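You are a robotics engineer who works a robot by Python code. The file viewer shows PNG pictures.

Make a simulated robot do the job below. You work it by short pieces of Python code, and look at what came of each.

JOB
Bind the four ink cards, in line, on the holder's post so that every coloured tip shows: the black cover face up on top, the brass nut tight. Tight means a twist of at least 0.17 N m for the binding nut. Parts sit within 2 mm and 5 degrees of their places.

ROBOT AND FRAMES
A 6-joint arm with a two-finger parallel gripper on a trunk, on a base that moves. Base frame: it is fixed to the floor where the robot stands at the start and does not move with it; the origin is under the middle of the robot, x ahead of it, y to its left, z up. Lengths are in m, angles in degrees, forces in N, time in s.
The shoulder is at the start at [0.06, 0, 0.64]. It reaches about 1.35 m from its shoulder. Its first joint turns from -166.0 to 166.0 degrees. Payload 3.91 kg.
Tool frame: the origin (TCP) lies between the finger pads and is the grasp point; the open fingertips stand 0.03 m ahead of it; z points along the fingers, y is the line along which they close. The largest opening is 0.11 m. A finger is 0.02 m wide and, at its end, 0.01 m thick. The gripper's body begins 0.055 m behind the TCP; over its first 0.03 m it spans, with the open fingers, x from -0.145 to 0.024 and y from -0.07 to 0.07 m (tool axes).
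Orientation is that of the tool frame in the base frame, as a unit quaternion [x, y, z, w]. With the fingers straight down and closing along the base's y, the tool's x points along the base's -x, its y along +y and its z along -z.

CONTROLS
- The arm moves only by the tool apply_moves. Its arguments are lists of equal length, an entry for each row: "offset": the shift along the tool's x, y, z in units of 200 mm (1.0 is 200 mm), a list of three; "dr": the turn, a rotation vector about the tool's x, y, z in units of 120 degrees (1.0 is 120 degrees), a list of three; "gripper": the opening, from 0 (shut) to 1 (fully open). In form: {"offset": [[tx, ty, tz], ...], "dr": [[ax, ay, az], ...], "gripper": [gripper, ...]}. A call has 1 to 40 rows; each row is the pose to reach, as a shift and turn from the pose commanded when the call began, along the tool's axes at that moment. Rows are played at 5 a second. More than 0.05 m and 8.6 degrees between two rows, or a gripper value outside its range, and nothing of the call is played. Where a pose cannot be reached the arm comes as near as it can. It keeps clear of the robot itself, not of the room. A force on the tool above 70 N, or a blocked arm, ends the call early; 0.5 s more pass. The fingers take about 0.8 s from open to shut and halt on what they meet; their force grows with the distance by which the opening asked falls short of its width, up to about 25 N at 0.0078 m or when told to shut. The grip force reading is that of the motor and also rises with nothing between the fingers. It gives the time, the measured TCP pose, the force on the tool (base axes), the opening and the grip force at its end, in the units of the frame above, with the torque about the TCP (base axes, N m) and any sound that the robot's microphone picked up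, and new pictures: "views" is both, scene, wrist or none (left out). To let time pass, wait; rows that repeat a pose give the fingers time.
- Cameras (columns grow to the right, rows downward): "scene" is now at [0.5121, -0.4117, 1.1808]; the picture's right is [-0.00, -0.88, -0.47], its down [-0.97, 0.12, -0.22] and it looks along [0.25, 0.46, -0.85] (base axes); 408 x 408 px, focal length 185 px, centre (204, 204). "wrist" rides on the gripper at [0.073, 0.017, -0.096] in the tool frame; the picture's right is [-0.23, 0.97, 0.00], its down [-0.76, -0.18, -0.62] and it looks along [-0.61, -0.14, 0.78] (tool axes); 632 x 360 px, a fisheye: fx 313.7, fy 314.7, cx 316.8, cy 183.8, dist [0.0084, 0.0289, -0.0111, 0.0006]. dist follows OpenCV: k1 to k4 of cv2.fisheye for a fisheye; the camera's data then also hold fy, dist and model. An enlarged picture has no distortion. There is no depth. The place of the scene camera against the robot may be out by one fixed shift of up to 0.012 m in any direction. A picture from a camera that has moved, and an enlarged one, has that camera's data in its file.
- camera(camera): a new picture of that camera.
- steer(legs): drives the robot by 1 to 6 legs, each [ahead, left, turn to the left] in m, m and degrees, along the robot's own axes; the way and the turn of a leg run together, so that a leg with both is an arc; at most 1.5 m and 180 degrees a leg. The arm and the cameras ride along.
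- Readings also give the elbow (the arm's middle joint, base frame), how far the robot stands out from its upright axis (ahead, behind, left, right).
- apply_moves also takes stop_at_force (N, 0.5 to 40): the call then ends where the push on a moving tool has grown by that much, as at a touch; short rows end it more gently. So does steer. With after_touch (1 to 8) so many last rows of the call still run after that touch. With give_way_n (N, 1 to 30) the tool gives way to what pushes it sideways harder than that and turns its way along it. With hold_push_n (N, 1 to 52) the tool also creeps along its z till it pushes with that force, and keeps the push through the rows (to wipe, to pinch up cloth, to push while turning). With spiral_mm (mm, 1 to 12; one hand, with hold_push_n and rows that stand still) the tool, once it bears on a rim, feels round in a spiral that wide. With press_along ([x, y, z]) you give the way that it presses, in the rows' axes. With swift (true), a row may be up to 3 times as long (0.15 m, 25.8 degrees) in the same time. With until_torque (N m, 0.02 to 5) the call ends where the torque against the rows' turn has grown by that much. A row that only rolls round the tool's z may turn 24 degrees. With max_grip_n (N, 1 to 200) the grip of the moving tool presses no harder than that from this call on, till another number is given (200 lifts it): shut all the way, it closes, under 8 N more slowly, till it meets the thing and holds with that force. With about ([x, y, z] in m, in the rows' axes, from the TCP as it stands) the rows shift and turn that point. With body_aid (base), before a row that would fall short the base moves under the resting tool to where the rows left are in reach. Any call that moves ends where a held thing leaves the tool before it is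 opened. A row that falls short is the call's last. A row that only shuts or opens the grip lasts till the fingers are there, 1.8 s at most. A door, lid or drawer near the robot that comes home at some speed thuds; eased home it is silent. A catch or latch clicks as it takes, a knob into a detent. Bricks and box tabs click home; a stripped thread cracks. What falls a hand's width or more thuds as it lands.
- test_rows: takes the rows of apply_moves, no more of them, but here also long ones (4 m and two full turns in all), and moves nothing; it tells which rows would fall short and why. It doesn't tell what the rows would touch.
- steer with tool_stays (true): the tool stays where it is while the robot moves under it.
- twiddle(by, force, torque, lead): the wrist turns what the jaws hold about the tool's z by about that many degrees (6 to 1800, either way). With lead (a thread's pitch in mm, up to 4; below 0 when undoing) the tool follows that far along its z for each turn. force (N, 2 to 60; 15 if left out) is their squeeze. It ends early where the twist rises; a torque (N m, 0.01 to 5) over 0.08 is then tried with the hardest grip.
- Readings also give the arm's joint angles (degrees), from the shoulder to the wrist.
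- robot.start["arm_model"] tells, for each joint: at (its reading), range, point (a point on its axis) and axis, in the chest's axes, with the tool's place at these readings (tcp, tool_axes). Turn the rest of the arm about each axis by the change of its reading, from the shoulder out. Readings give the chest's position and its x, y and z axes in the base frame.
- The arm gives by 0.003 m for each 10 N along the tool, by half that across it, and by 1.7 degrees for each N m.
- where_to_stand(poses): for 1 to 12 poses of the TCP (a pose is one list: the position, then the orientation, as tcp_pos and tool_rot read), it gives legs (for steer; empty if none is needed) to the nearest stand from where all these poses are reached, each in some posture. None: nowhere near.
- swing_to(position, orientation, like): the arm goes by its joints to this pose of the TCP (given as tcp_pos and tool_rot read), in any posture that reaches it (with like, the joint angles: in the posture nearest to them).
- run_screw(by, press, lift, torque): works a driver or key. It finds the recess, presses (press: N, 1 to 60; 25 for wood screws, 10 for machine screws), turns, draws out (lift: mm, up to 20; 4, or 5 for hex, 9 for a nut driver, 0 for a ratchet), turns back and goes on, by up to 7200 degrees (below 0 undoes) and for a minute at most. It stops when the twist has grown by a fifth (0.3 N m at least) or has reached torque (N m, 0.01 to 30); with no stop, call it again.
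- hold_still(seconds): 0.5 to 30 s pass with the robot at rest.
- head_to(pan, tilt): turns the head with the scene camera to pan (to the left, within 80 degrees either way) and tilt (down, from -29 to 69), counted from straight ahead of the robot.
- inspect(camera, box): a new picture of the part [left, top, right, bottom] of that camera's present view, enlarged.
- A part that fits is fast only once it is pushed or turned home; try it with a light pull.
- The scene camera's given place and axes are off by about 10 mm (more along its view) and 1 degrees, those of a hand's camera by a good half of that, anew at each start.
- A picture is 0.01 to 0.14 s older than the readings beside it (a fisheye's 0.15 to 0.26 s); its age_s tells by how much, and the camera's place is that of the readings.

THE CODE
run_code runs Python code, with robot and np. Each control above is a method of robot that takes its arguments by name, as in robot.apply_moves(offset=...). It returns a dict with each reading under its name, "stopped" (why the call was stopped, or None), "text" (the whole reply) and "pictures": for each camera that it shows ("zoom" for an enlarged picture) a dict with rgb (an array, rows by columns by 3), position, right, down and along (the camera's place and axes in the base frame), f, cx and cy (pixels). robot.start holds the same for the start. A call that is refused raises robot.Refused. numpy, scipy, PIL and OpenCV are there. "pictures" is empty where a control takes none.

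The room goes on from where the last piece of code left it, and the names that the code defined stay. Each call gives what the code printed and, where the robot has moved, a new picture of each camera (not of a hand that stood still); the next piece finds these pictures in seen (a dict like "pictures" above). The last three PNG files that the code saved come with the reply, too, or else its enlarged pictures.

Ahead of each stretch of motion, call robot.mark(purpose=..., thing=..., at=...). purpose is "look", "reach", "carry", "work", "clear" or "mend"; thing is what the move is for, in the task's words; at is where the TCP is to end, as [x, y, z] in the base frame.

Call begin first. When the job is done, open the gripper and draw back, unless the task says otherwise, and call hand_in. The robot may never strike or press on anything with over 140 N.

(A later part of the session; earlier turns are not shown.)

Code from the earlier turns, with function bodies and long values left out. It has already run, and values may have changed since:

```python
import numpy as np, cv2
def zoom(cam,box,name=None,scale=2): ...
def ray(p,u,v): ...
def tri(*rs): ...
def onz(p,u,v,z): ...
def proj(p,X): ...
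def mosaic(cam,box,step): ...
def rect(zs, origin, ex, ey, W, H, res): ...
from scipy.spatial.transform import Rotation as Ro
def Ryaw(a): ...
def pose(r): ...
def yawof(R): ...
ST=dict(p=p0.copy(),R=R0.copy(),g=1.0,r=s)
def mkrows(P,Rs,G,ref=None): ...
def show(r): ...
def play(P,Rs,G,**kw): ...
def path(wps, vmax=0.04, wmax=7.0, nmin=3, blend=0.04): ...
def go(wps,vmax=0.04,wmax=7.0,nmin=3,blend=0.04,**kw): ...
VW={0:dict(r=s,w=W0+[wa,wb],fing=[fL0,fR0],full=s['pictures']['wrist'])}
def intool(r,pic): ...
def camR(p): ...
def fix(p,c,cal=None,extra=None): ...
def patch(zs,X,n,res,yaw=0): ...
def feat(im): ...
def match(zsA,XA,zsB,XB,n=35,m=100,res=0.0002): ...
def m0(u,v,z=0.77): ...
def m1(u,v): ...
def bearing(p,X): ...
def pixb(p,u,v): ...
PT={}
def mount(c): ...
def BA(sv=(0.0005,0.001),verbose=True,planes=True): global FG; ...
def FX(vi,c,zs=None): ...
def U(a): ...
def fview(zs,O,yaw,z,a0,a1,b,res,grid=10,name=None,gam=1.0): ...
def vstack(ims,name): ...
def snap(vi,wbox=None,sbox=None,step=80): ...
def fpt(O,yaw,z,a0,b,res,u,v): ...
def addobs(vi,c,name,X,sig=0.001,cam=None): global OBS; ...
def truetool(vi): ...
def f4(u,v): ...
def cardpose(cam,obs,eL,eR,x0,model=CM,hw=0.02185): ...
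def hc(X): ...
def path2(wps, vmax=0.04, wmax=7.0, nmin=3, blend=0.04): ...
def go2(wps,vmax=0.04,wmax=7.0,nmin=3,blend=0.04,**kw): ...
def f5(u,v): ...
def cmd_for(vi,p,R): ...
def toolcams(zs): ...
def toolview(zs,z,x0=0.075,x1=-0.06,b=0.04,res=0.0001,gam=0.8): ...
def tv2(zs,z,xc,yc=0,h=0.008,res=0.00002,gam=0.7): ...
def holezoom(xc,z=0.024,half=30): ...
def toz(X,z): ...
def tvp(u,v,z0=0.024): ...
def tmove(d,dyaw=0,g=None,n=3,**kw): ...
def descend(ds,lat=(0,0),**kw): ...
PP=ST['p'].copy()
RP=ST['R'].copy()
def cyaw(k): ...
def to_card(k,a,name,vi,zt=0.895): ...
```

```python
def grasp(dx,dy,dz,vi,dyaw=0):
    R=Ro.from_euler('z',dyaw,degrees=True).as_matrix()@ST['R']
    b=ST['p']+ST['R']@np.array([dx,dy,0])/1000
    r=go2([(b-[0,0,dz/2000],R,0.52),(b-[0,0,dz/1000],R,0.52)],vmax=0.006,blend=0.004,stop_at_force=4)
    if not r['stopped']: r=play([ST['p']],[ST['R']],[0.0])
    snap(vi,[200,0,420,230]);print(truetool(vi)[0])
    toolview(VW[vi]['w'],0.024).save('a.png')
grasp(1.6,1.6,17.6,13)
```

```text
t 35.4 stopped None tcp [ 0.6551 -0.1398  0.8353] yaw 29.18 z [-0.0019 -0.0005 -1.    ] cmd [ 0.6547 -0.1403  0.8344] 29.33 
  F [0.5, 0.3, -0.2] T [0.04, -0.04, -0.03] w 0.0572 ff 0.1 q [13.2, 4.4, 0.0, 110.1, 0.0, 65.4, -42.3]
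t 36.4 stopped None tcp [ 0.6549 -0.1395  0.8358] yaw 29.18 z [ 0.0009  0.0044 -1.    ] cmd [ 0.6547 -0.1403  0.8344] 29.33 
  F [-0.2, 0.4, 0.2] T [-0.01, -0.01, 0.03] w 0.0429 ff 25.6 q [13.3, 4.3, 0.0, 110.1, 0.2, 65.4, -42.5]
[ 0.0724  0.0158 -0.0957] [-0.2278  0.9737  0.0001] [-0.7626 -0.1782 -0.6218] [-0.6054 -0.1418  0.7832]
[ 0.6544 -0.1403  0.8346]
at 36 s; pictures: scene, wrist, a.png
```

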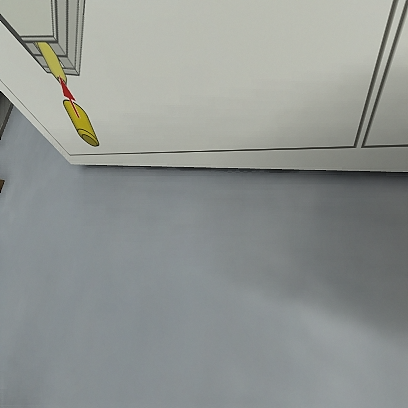

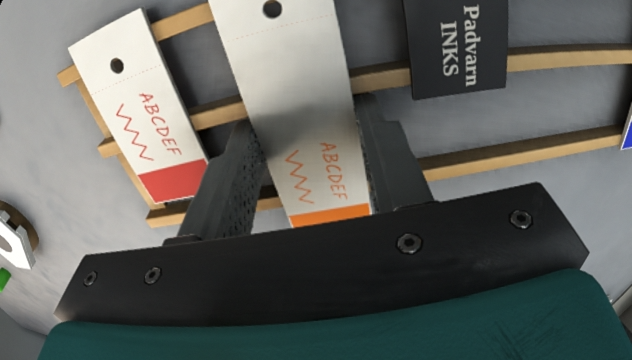

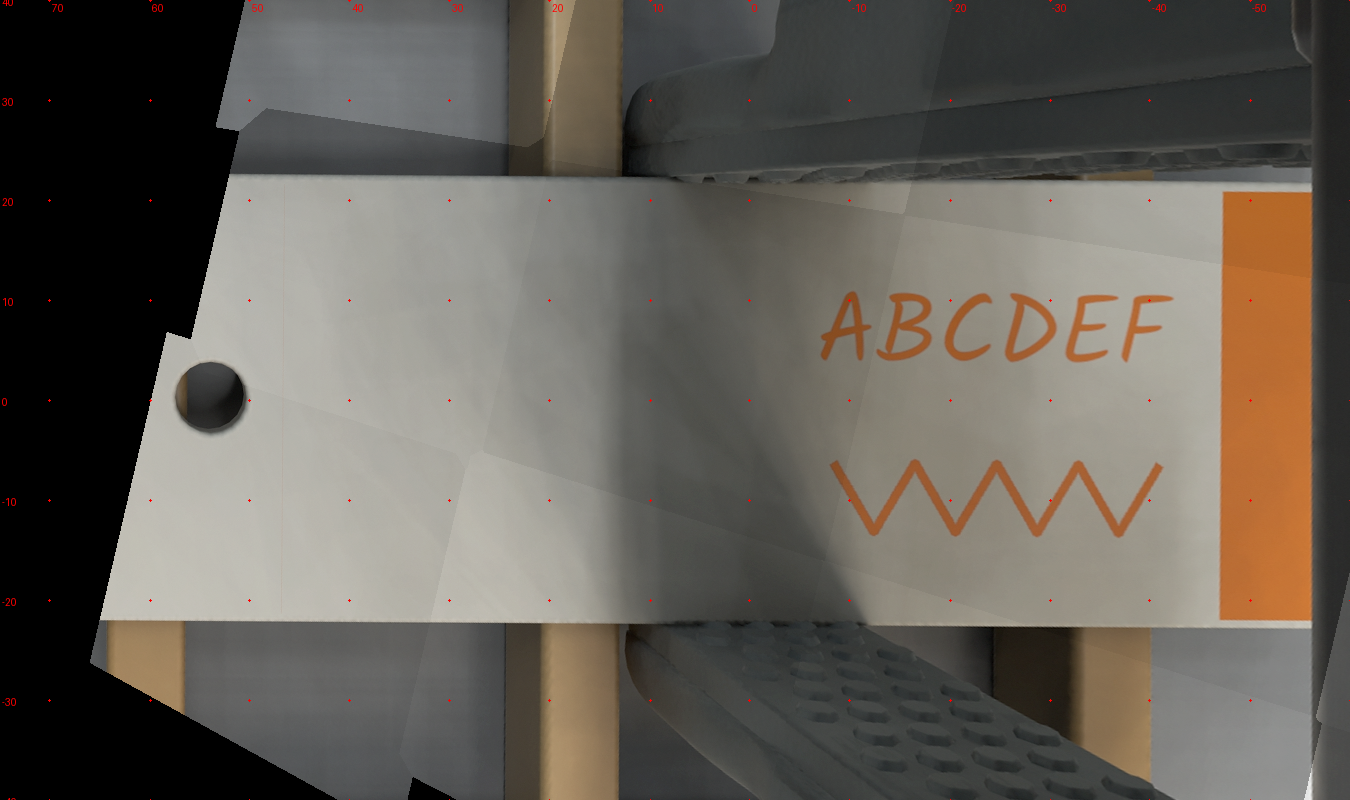

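```python
POSTC=PP+RP@np.array([0.04853,0.00089,0.0287]);YHC=yawof(RP)-0.87
print(POSTC,YHC)
def carry(hole,slope,name,vi,gap=0.003,zt=0.892):
    Rp=Ryaw(YHC+slope);h=np.array(hole)/1000
    hv=POSTC-Rp@(h+[0,0,0.003+gap])
    robot.mark(purpose='carry',thing=name,at=[float(hv[0]),float(hv[1]),0.846])
    c=ST['p'].copy()
    r=go2([([c[0],c[1],zt],ST['R'],0),([hv[0],hv[1],zt],Rp,0),(hv,Rp,0)],vmax=0.03,wmax=7,blend=0.018)
    snap(vi,[200,0,420,230]);print(truetool(vi)[0])
    toolview(VW[vi]['w'],0.024).save('a.png')
    tv2([holezoom(h[0],h[2])],h[2],h[0]).save('b.png')
carry([54.05,0.6,22],0.44,'orange ink card',14)
```

```text
[ 0.6752 -0.3996  0.833 ] -73.42
t 40.9 stopped None tcp [ 0.6903 -0.4527  0.8608] yaw -73.17 z [ 0.0024  0.0032 -1.    ] cmd [ 0.6904 -0.4515  0.861 ] -72.98 
  F [0.5, -0.4, -0.3] T [0.01, -0.01, -0.02] w 0.0429 ff 25.0 q [35.7, 18.7, 0.0, 88.4, 0.3, 72.6, 37.4]
[ 0.0729  0.0169 -0.0973] [-0.2274  0.9738 -0.0009] [-0.7605 -0.1781 -0.6243] [-0.6081 -0.1412  0.7811]
[ 0.6906 -0.4517  0.8614]
at 41 s; pictures: scene, wrist, a.png, b.png
```

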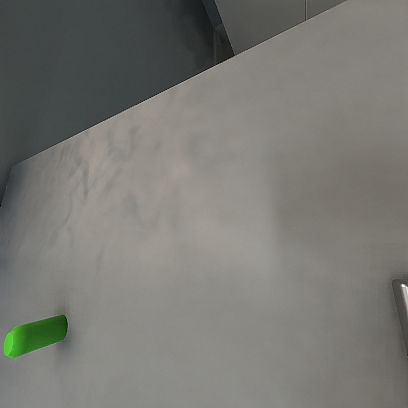

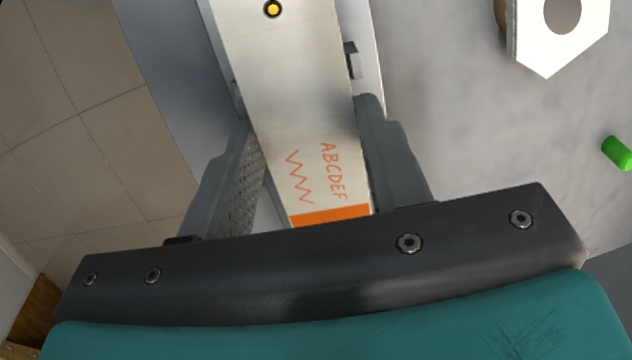

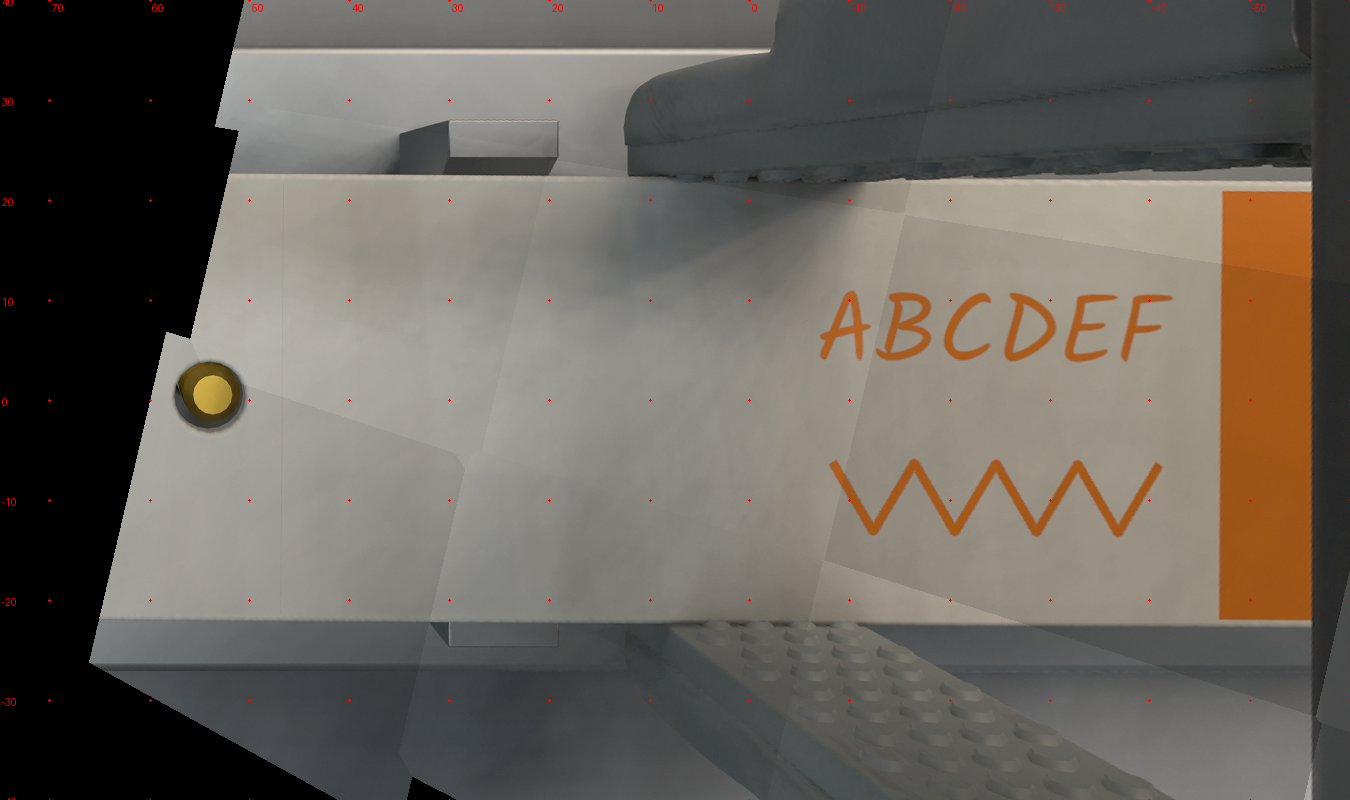

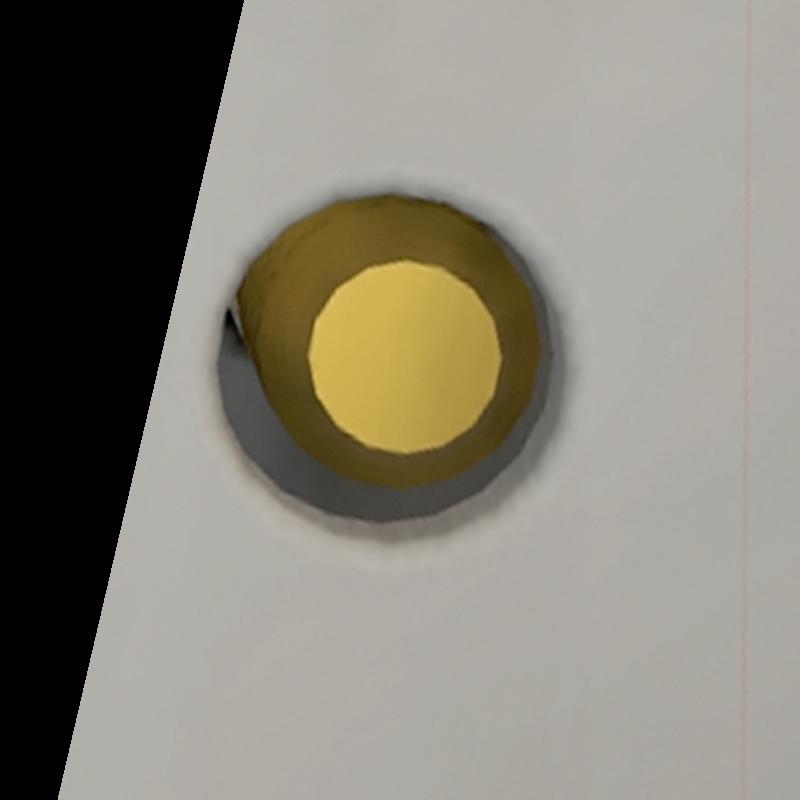

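```python
def insert(lat,dyaw,depth,vi,f=4):
    R=Ro.from_euler('z',dyaw,degrees=True).as_matrix()@ST['R']
    b=ST['p']+ST['R']@np.array([lat[0],lat[1],0])/1000
    ds=[0.5,1.4,2.6,4,5.6,7.6]
    rest=depth-7.6;n=int(np.ceil(rest/2.0));t=np.arange(1,n+1)/n
    ds+=list(7.6+rest*(1.5*t-0.5*t*t))
    r=play([b-[0,0,d/1000] for d in ds],[R]*len(ds),[0]*len(ds),stop_at_force=f)
    snap(vi,[200,0,420,230]);print(truetool(vi)[0])
    toolview(VW[vi]['w'],0.024).save('a.png')
    return b,R
PO,RO_=insert((-0.8,-0.48),0.3,17.2,15)
```

```text
t 43.6 stopped stopped in row 11: the force on the tool changed by as much as was asked; the commanded pose now lies on the row's line, as far along as the tool got tcp [ 0.6905 -0.4515  0.8474] yaw -73.17 z [ 0.0052  0.0036 -1.    ] cmd [ 0.6905 -0.4515  0.8474] -73.17 
  F [2.8, 0.7, -0.6] T [0.0, -0.08, 0.0] w 0.0429 ff 25.1 q [35.8, 19.0, 0.0, 89.5, 0.4, 71.2, 37.3]
[ 0.0709  0.0173 -0.0963] [-0.2295  0.9734  0.0012] [-0.7622 -0.179  -0.6222] [-0.6054 -0.1436  0.7829]
[ 0.6914 -0.4519  0.8469]
at 44 s; pictures: scene, wrist, a.png
```

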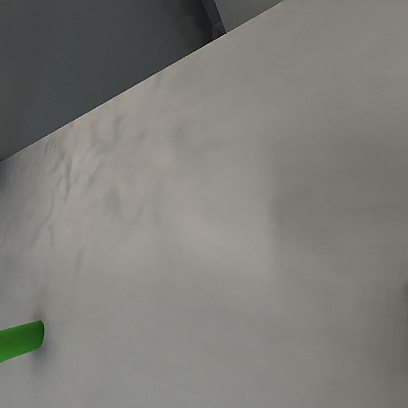

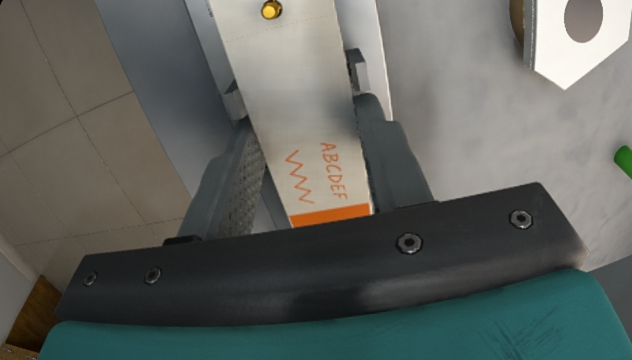

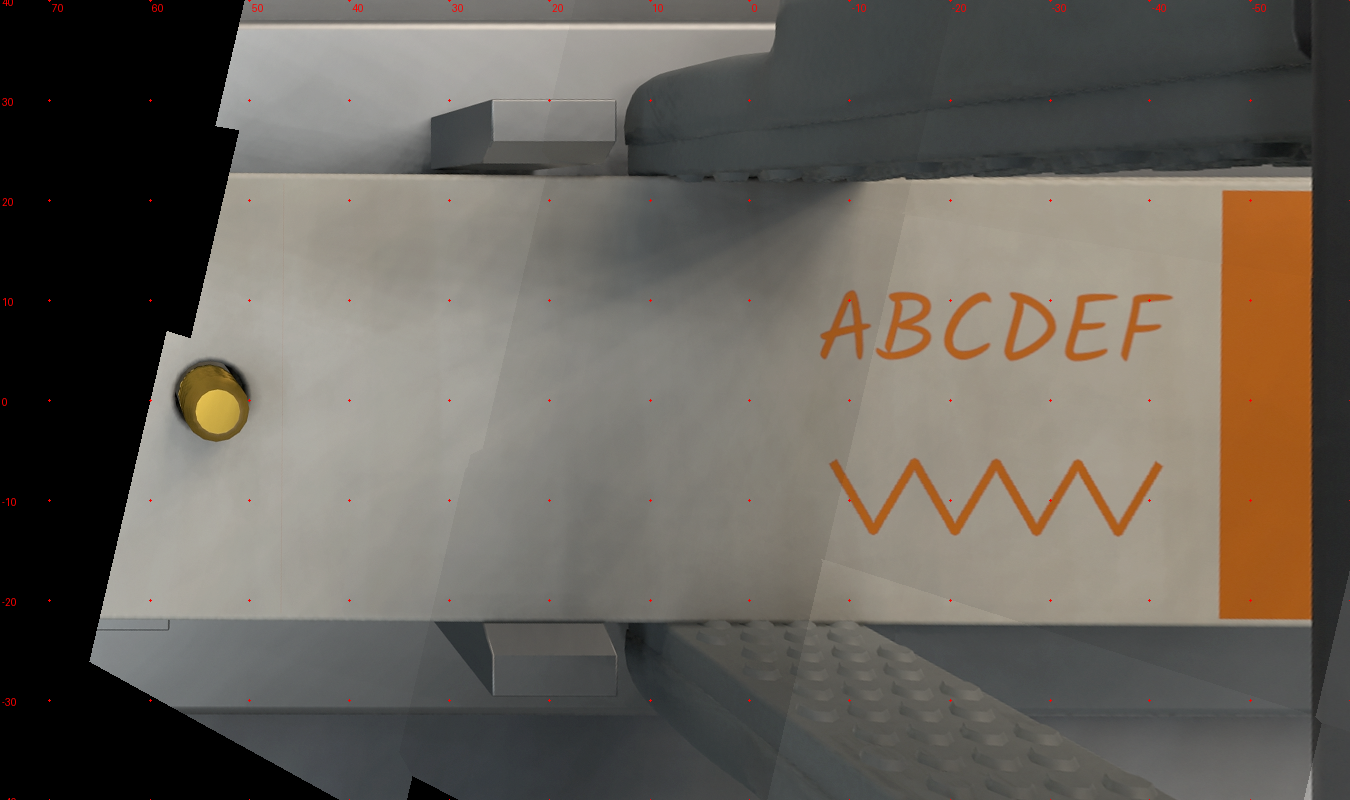

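```python
r=descend([0.8,1.8,2.7,3.4],lat=(0,0.5),stop_at_force=4)
def release(name,vi):
    robot.mark(purpose='clear',thing=name,at=[float(ST['p'][0]),float(ST['p'][1]),0.89])
    r=play([ST['p']],[ST['R']],[0.52])
    for l in r['text'].split('\n'):
        if l.startswith(('heard',)): print(l)
    snap(vi,[200,0,420,230]);print(truetool(vi)[0])
    toolview(VW[vi]['w'],0.024).save('a.png')
release('orange ink card',16)
```

```text
t 45.0 stopped stopped in row 4: the force on the tool changed by as much as was asked; the commanded pose now lies on the row's line, as far along as the tool got tcp [ 0.6906 -0.4518  0.847 ] yaw -73.17 z [ 0.0024  0.0032 -1.    ] cmd [ 0.6906 -0.4518  0.847 ] -73.17 
  F [0.0, 0.5, -0.5] T [0.05, 0.02, -0.01] w 0.0429 ff 24.5 q [35.7, 19.0, 0.0, 89.4, 0.3, 71.3, 37.4]
t 45.6 stopped None tcp [ 0.6906 -0.4516  0.8468] yaw -73.01 z [ 0.0036  0.0048 -1.    ] cmd [ 0.6906 -0.4518  0.847 ] -73.17 
  F [0.5, 1.0, 1.4] T [0.05, -0.06, 0.06] w 0.0568 ff 0.0 q [35.8, 19.0, 0.0, 89.4, 0.4, 71.3, 37.2]
[ 0.0712  0.0178 -0.0965] [-0.2301  0.9733  0.0009] [-0.7616 -0.1795 -0.6228] [-0.606  -0.144   0.7824]
[ 0.6918 -0.4517  0.8465]
at 46 s; pictures: scene, wrist, a.png
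```

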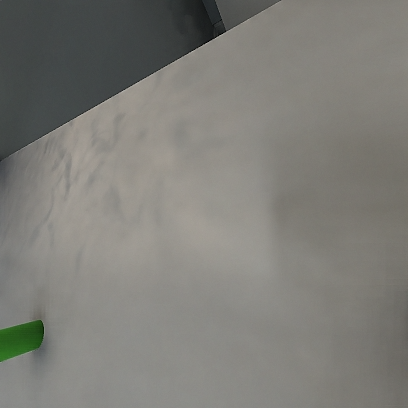

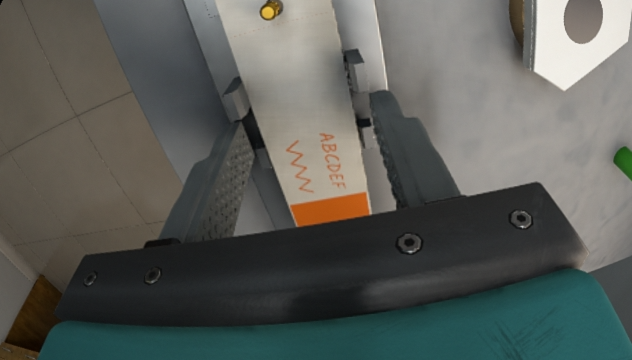

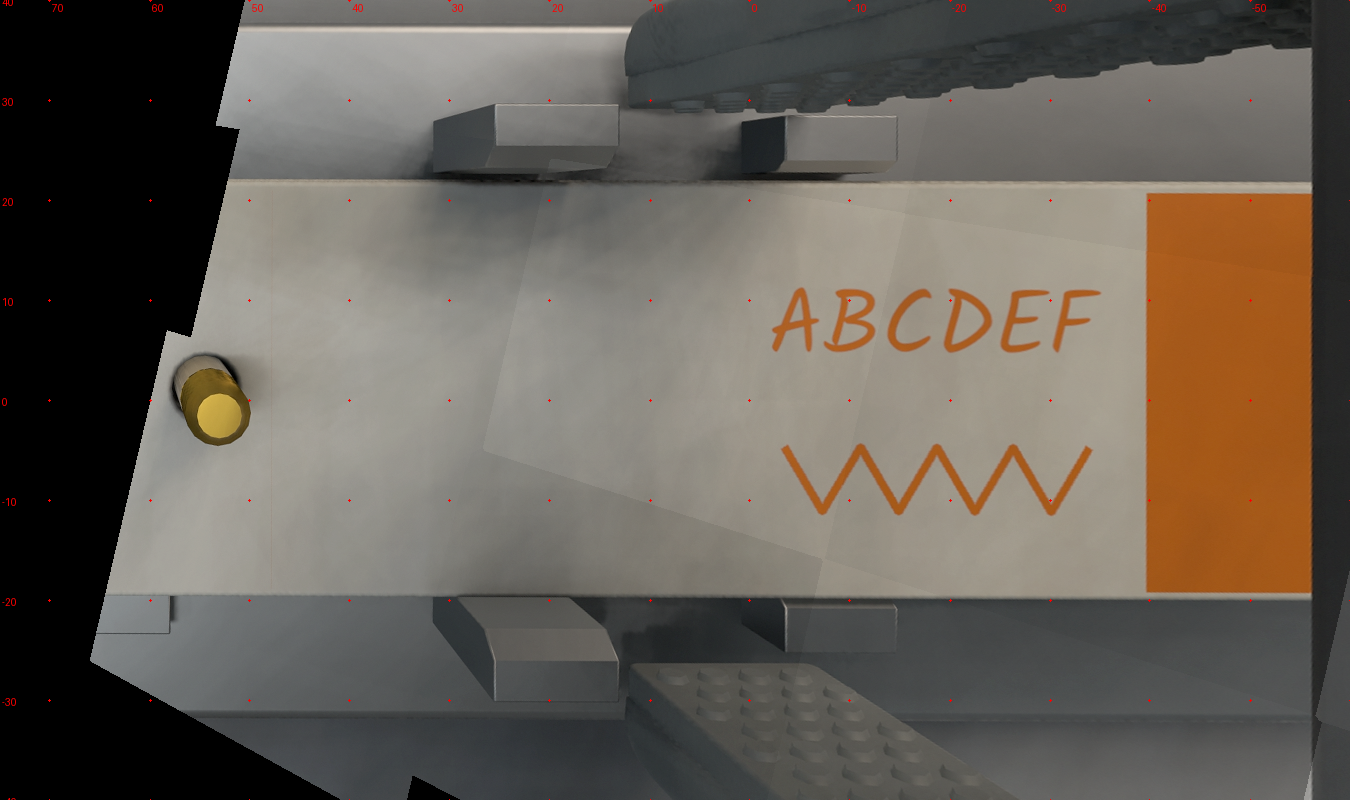

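```python
zc=to_card('b',53.5,'blue ink card',17)
```

```text
t 49.7 stopped None tcp [0.5534 0.0451 0.8507] yaw 29.43 z [ 0.0005 -0.0019 -1.    ] cmd [0.5551 0.0434 0.852 ] 29.36 
  F [0.4, 0.3, -0.1] T [-0.02, 0.0, -0.03] w 0.0568 ff 0.0 q [-5.2, -7.1, 0.0, 120.7, -0.1, 66.4, -24.2]
[ 0.0726  0.0157 -0.0969] [-0.2283  0.9736 -0.0012] [-0.7614 -0.1792 -0.6229] [-0.6067 -0.1413  0.7822]
[0.553  0.0442 0.8509] 29.383345906640667
plane 0.03936837097187329
at 50 s; pictures: scene, wrist, a.png
```

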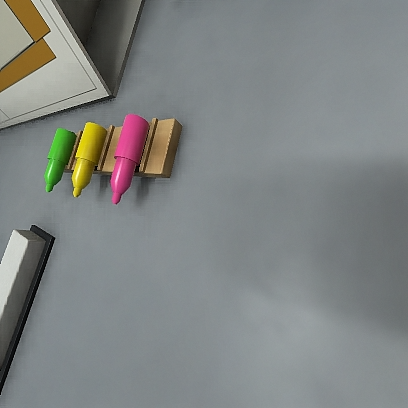

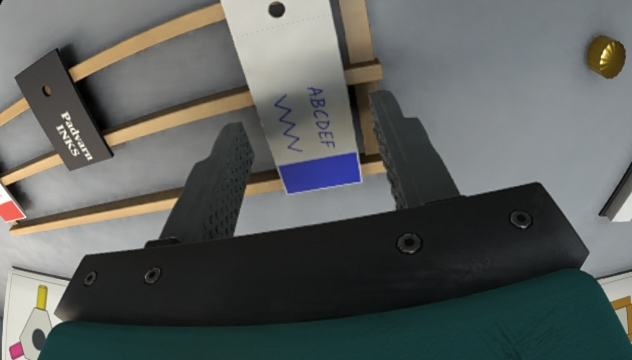

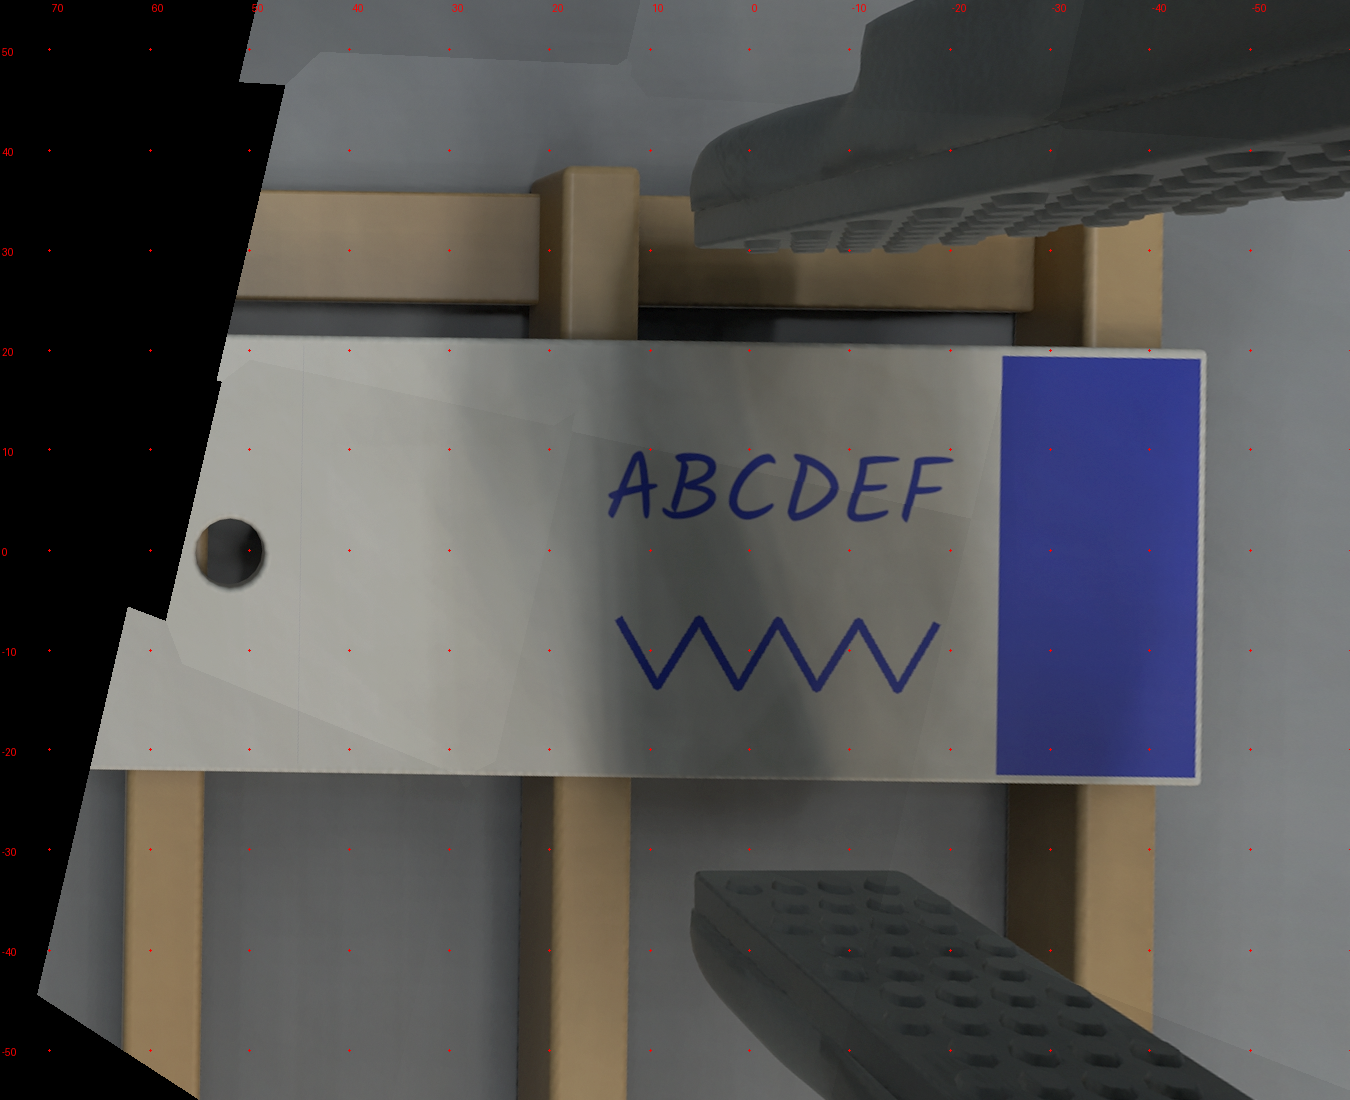

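```python
nz17=robot.inspect(camera='wrist',box=[575,28,632,88])['pictures']['zoom']
grasp(-2.0,-1.1,14.7,18)
```

```text
t 51.1 stopped None tcp [0.5543 0.0438 0.8365] yaw 29.43 z [ 0.  0. -1.] cmd [0.5574 0.0434 0.8373] 29.36 
  F [0.5, 0.3, 0.4] T [0.01, 0.0, -0.05] w 0.0568 ff 0.1 q [-5.1, -6.5, 0.0, 121.6, -0.1, 64.8, -24.2]
t 52.2 stopped None tcp [0.5546 0.0439 0.8362] yaw 29.43 z [-0.0019 -0.0005 -1.    ] cmd [0.5574 0.0434 0.8373] 29.36 
  F [0.3, -0.2, 0.3] T [-0.04, 0.04, -0.01] w 0.0429 ff 25.3 q [-5.2, -6.4, 0.0, 121.5, -0.1, 64.9, -24.2]
[ 0.072   0.0168 -0.097 ] [-0.2279  0.9737  0.0012] [-0.7626 -0.1777 -0.622 ] [-0.6053 -0.1427  0.783 ]
[0.5541 0.044  0.8363]
at 52 s; pictures: scene, wrist, a.png
```

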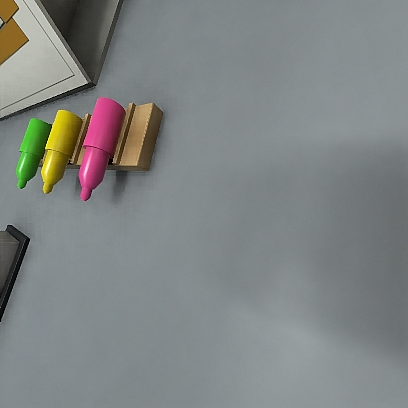

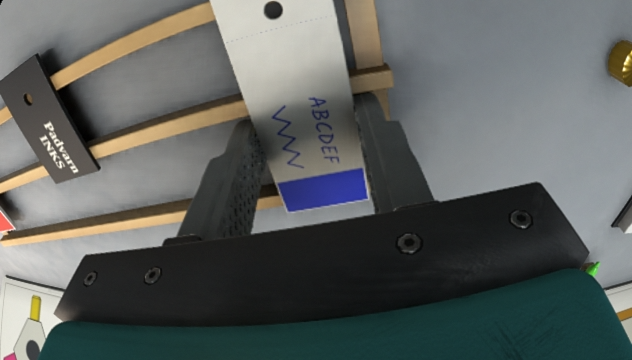

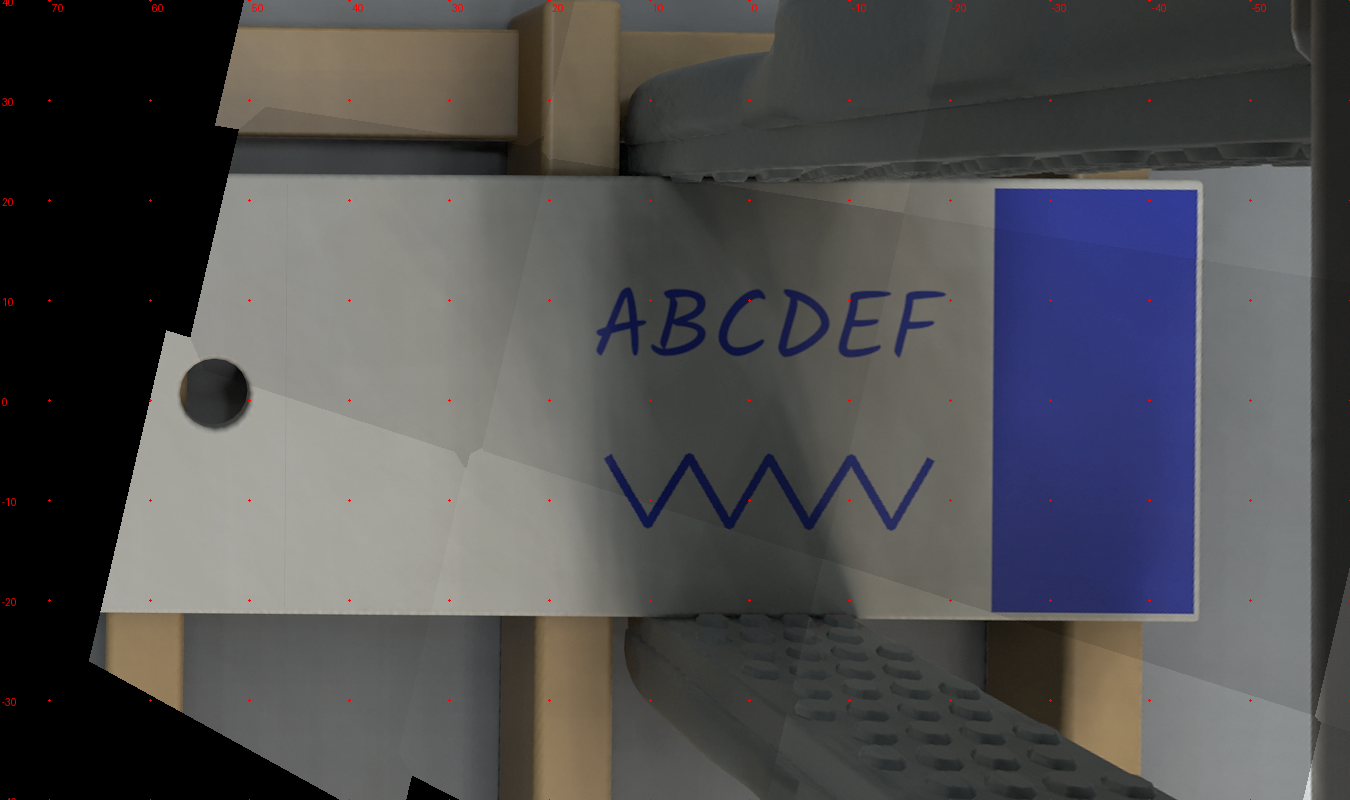

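```python
POSTC=POSTC+Ryaw(-73)@np.array([-0.00064,-0.00075,0]);YHC+=0.3
carry([53.45,0.65,24.3],0.45,'blue ink card',19)
```

```text
t 57.3 stopped None tcp [ 0.6905 -0.4514  0.8616] yaw -72.43 z [ 0.0012  0.0016 -1.    ] cmd [ 0.6899 -0.4517  0.8633] -72.67 
  F [-0.7, 0.1, -0.8] T [0.02, -0.01, 0.01] w 0.0429 ff 25.2 q [35.7, 18.7, 0.0, 88.4, 0.1, 72.6, 36.7]
[ 0.0707  0.0181 -0.096 ] [-0.2257  0.9742 -0.0007] [-0.7599 -0.1764 -0.6258] [-0.6097 -0.1407  0.7801]
[ 0.6926 -0.4522  0.8611]
at 57 s; pictures: scene, wrist, a.png, b.png
```

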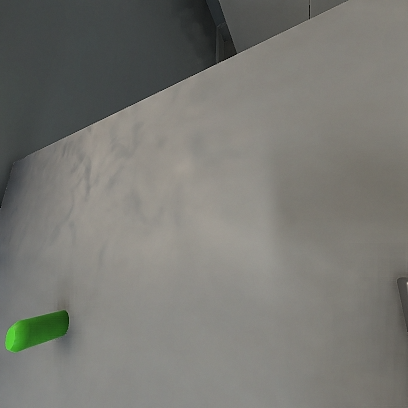

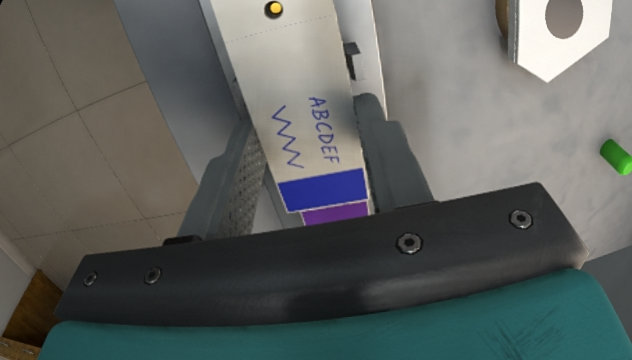

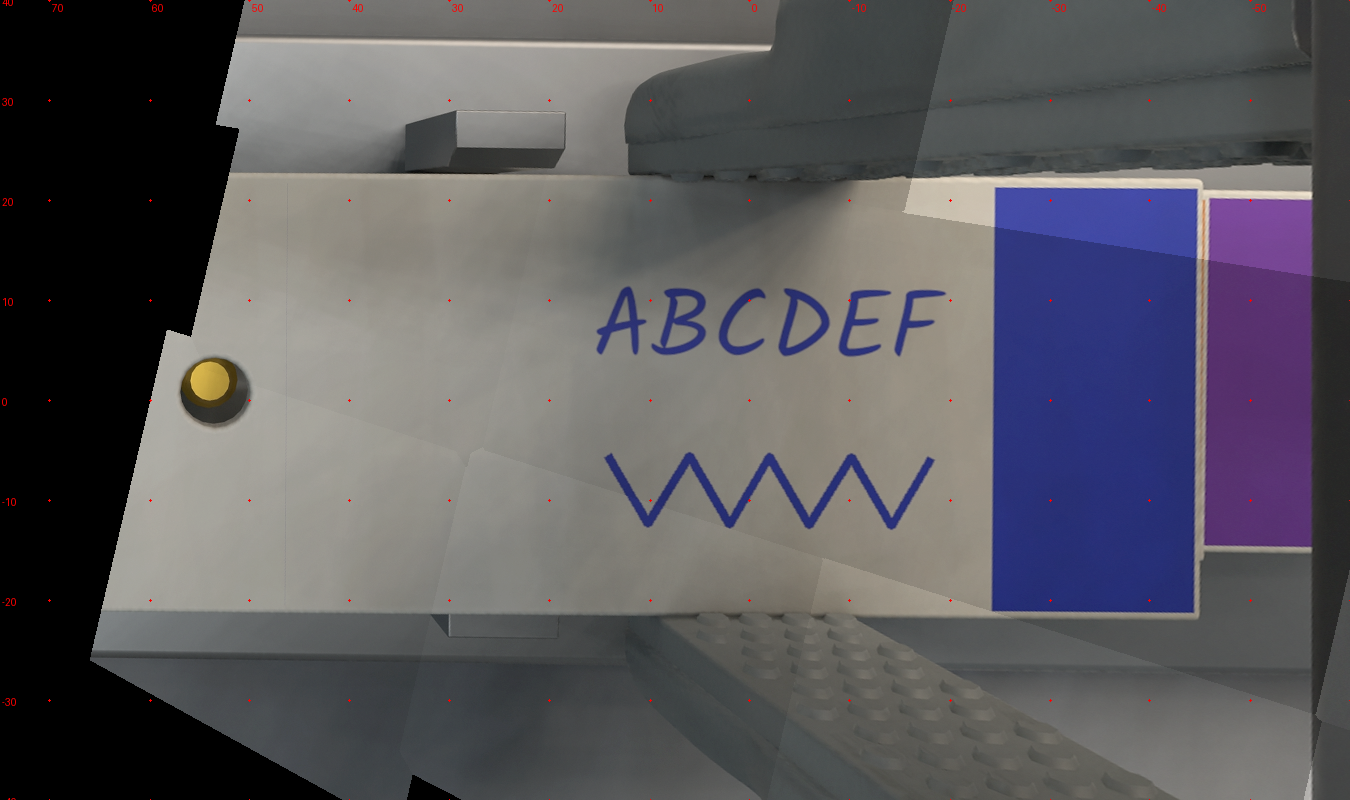

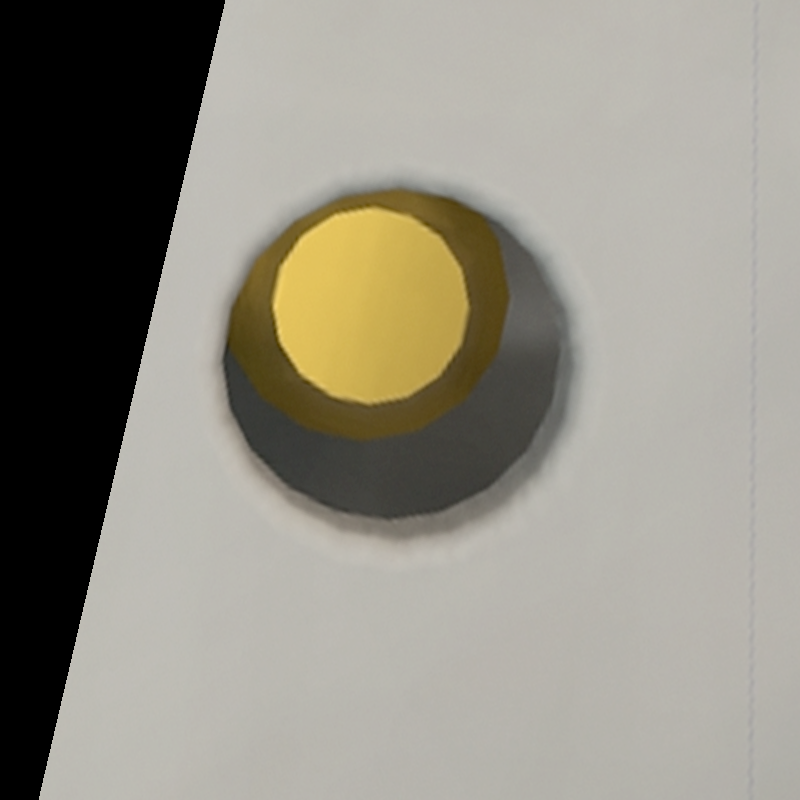

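```python
PB,RB=insert((0.2,0.5),0.0,14.6,20)
```

```text
t 59.8 stopped None tcp [ 0.6898 -0.4508  0.8482] yaw -72.43 z [ 0.0012  0.0016 -1.    ] cmd [ 0.6904 -0.4513  0.8487] -72.67 
  F [-0.1, 0.3, 0.2] T [0.0, 0.02, 0.0] w 0.0429 ff 25.1 q [35.6, 19.0, 0.0, 89.4, 0.1, 71.3, 36.7]
[ 0.0709  0.0176 -0.0968] [-0.2276  0.9738 -0.0007] [-0.76   -0.1781 -0.625 ] [-0.6087 -0.1417  0.7806]
[ 0.6912 -0.4514  0.8485]
at 60 s; pictures: scene, wrist, a.png
```

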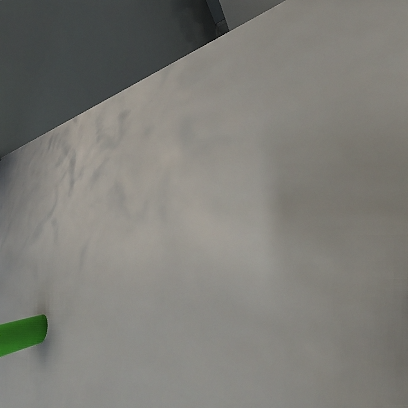

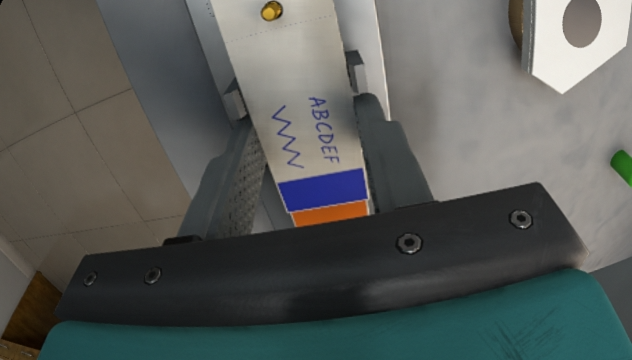

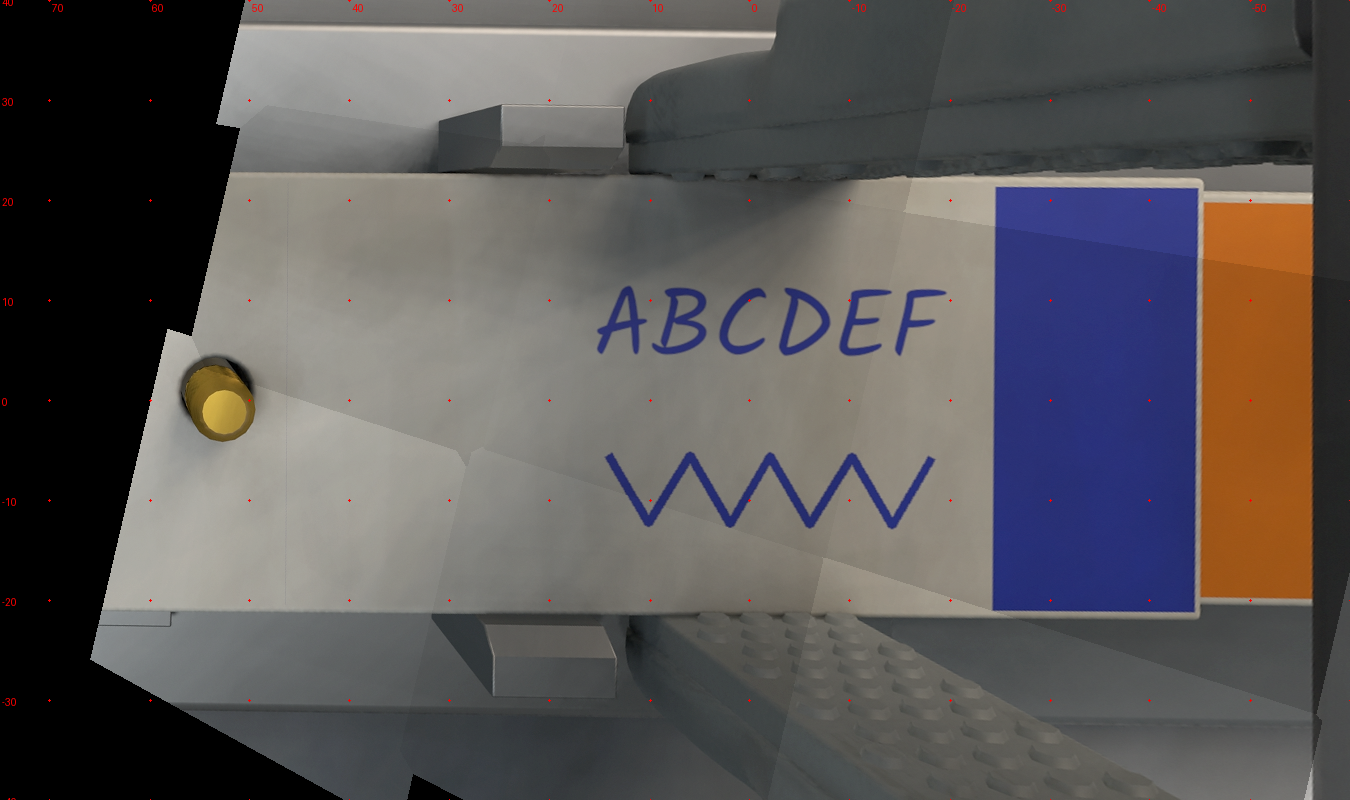

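```python
def setdown(dz,name,vi):
    p=ST['p']-[0,0,dz/1000]
    r=play([ST['p']-[0,0,dz/1500],p],[ST['R']]*2,[0,0])
    release(name,vi)
setdown(1.5,'blue ink card',21)
toolview(VW[21]['w'],0.024).save('b.png')
zc=to_card('r',14,'red ink card',22)
```

```text
t 60.6 stopped None tcp [ 0.6901 -0.4514  0.8469] yaw -72.43 z [ 0.0012  0.0016 -1.    ] cmd [ 0.6904 -0.4513  0.8472] -72.67 
  F [0.2, 0.0, 0.3] T [-0.01, -0.02, -0.03] w 0.0429 ff 24.8 q [35.7, 18.9, 0.0, 89.4, 0.1, 71.3, 36.7]
t 61.2 stopped None tcp [ 0.6906 -0.4515  0.8473] yaw -72.43 z [ 0.0012  0.0016 -1.    ] cmd [ 0.6904 -0.4513  0.8472] -72.67 
  F [-0.2, 0.6, -0.2] T [-0.03, 0.0, -0.03] w 0.0569 ff 0.1 q [35.7, 19.0, 0.0, 89.4, 0.1, 71.3, 36.7]
[ 0.0717  0.0175 -0.0946] [-0.2275  0.9737  0.    ] [-0.7618 -0.1779 -0.623 ] [-0.6066 -0.1417  0.7824]
[ 0.6914 -0.4511  0.8453]
t 65.1 stopped None tcp [ 0.6536 -0.2207  0.8513] yaw 29.55 z [-0.0034 -0.003  -1.    ] cmd [ 0.6551 -0.2216  0.852 ] 29.19 
  F [0.6, 0.3, 0.6] T [0.03, -0.01, -0.02] w 0.0569 ff 0.0 q [20.4, 5.9, 0.0, 106.5, -0.3, 67.5, -49.8]
[ 0.0723  0.0143 -0.0974] [-0.2271  0.9739  0.0013] [-0.7614 -0.1767 -0.6238] [-0.6071 -0.1426  0.7816]
[ 0.6543 -0.2229  0.8521] 29.561662414199127
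plane 0.04061251344742256
at 65 s; pictures: scene, wrist, b.png, a.png
```

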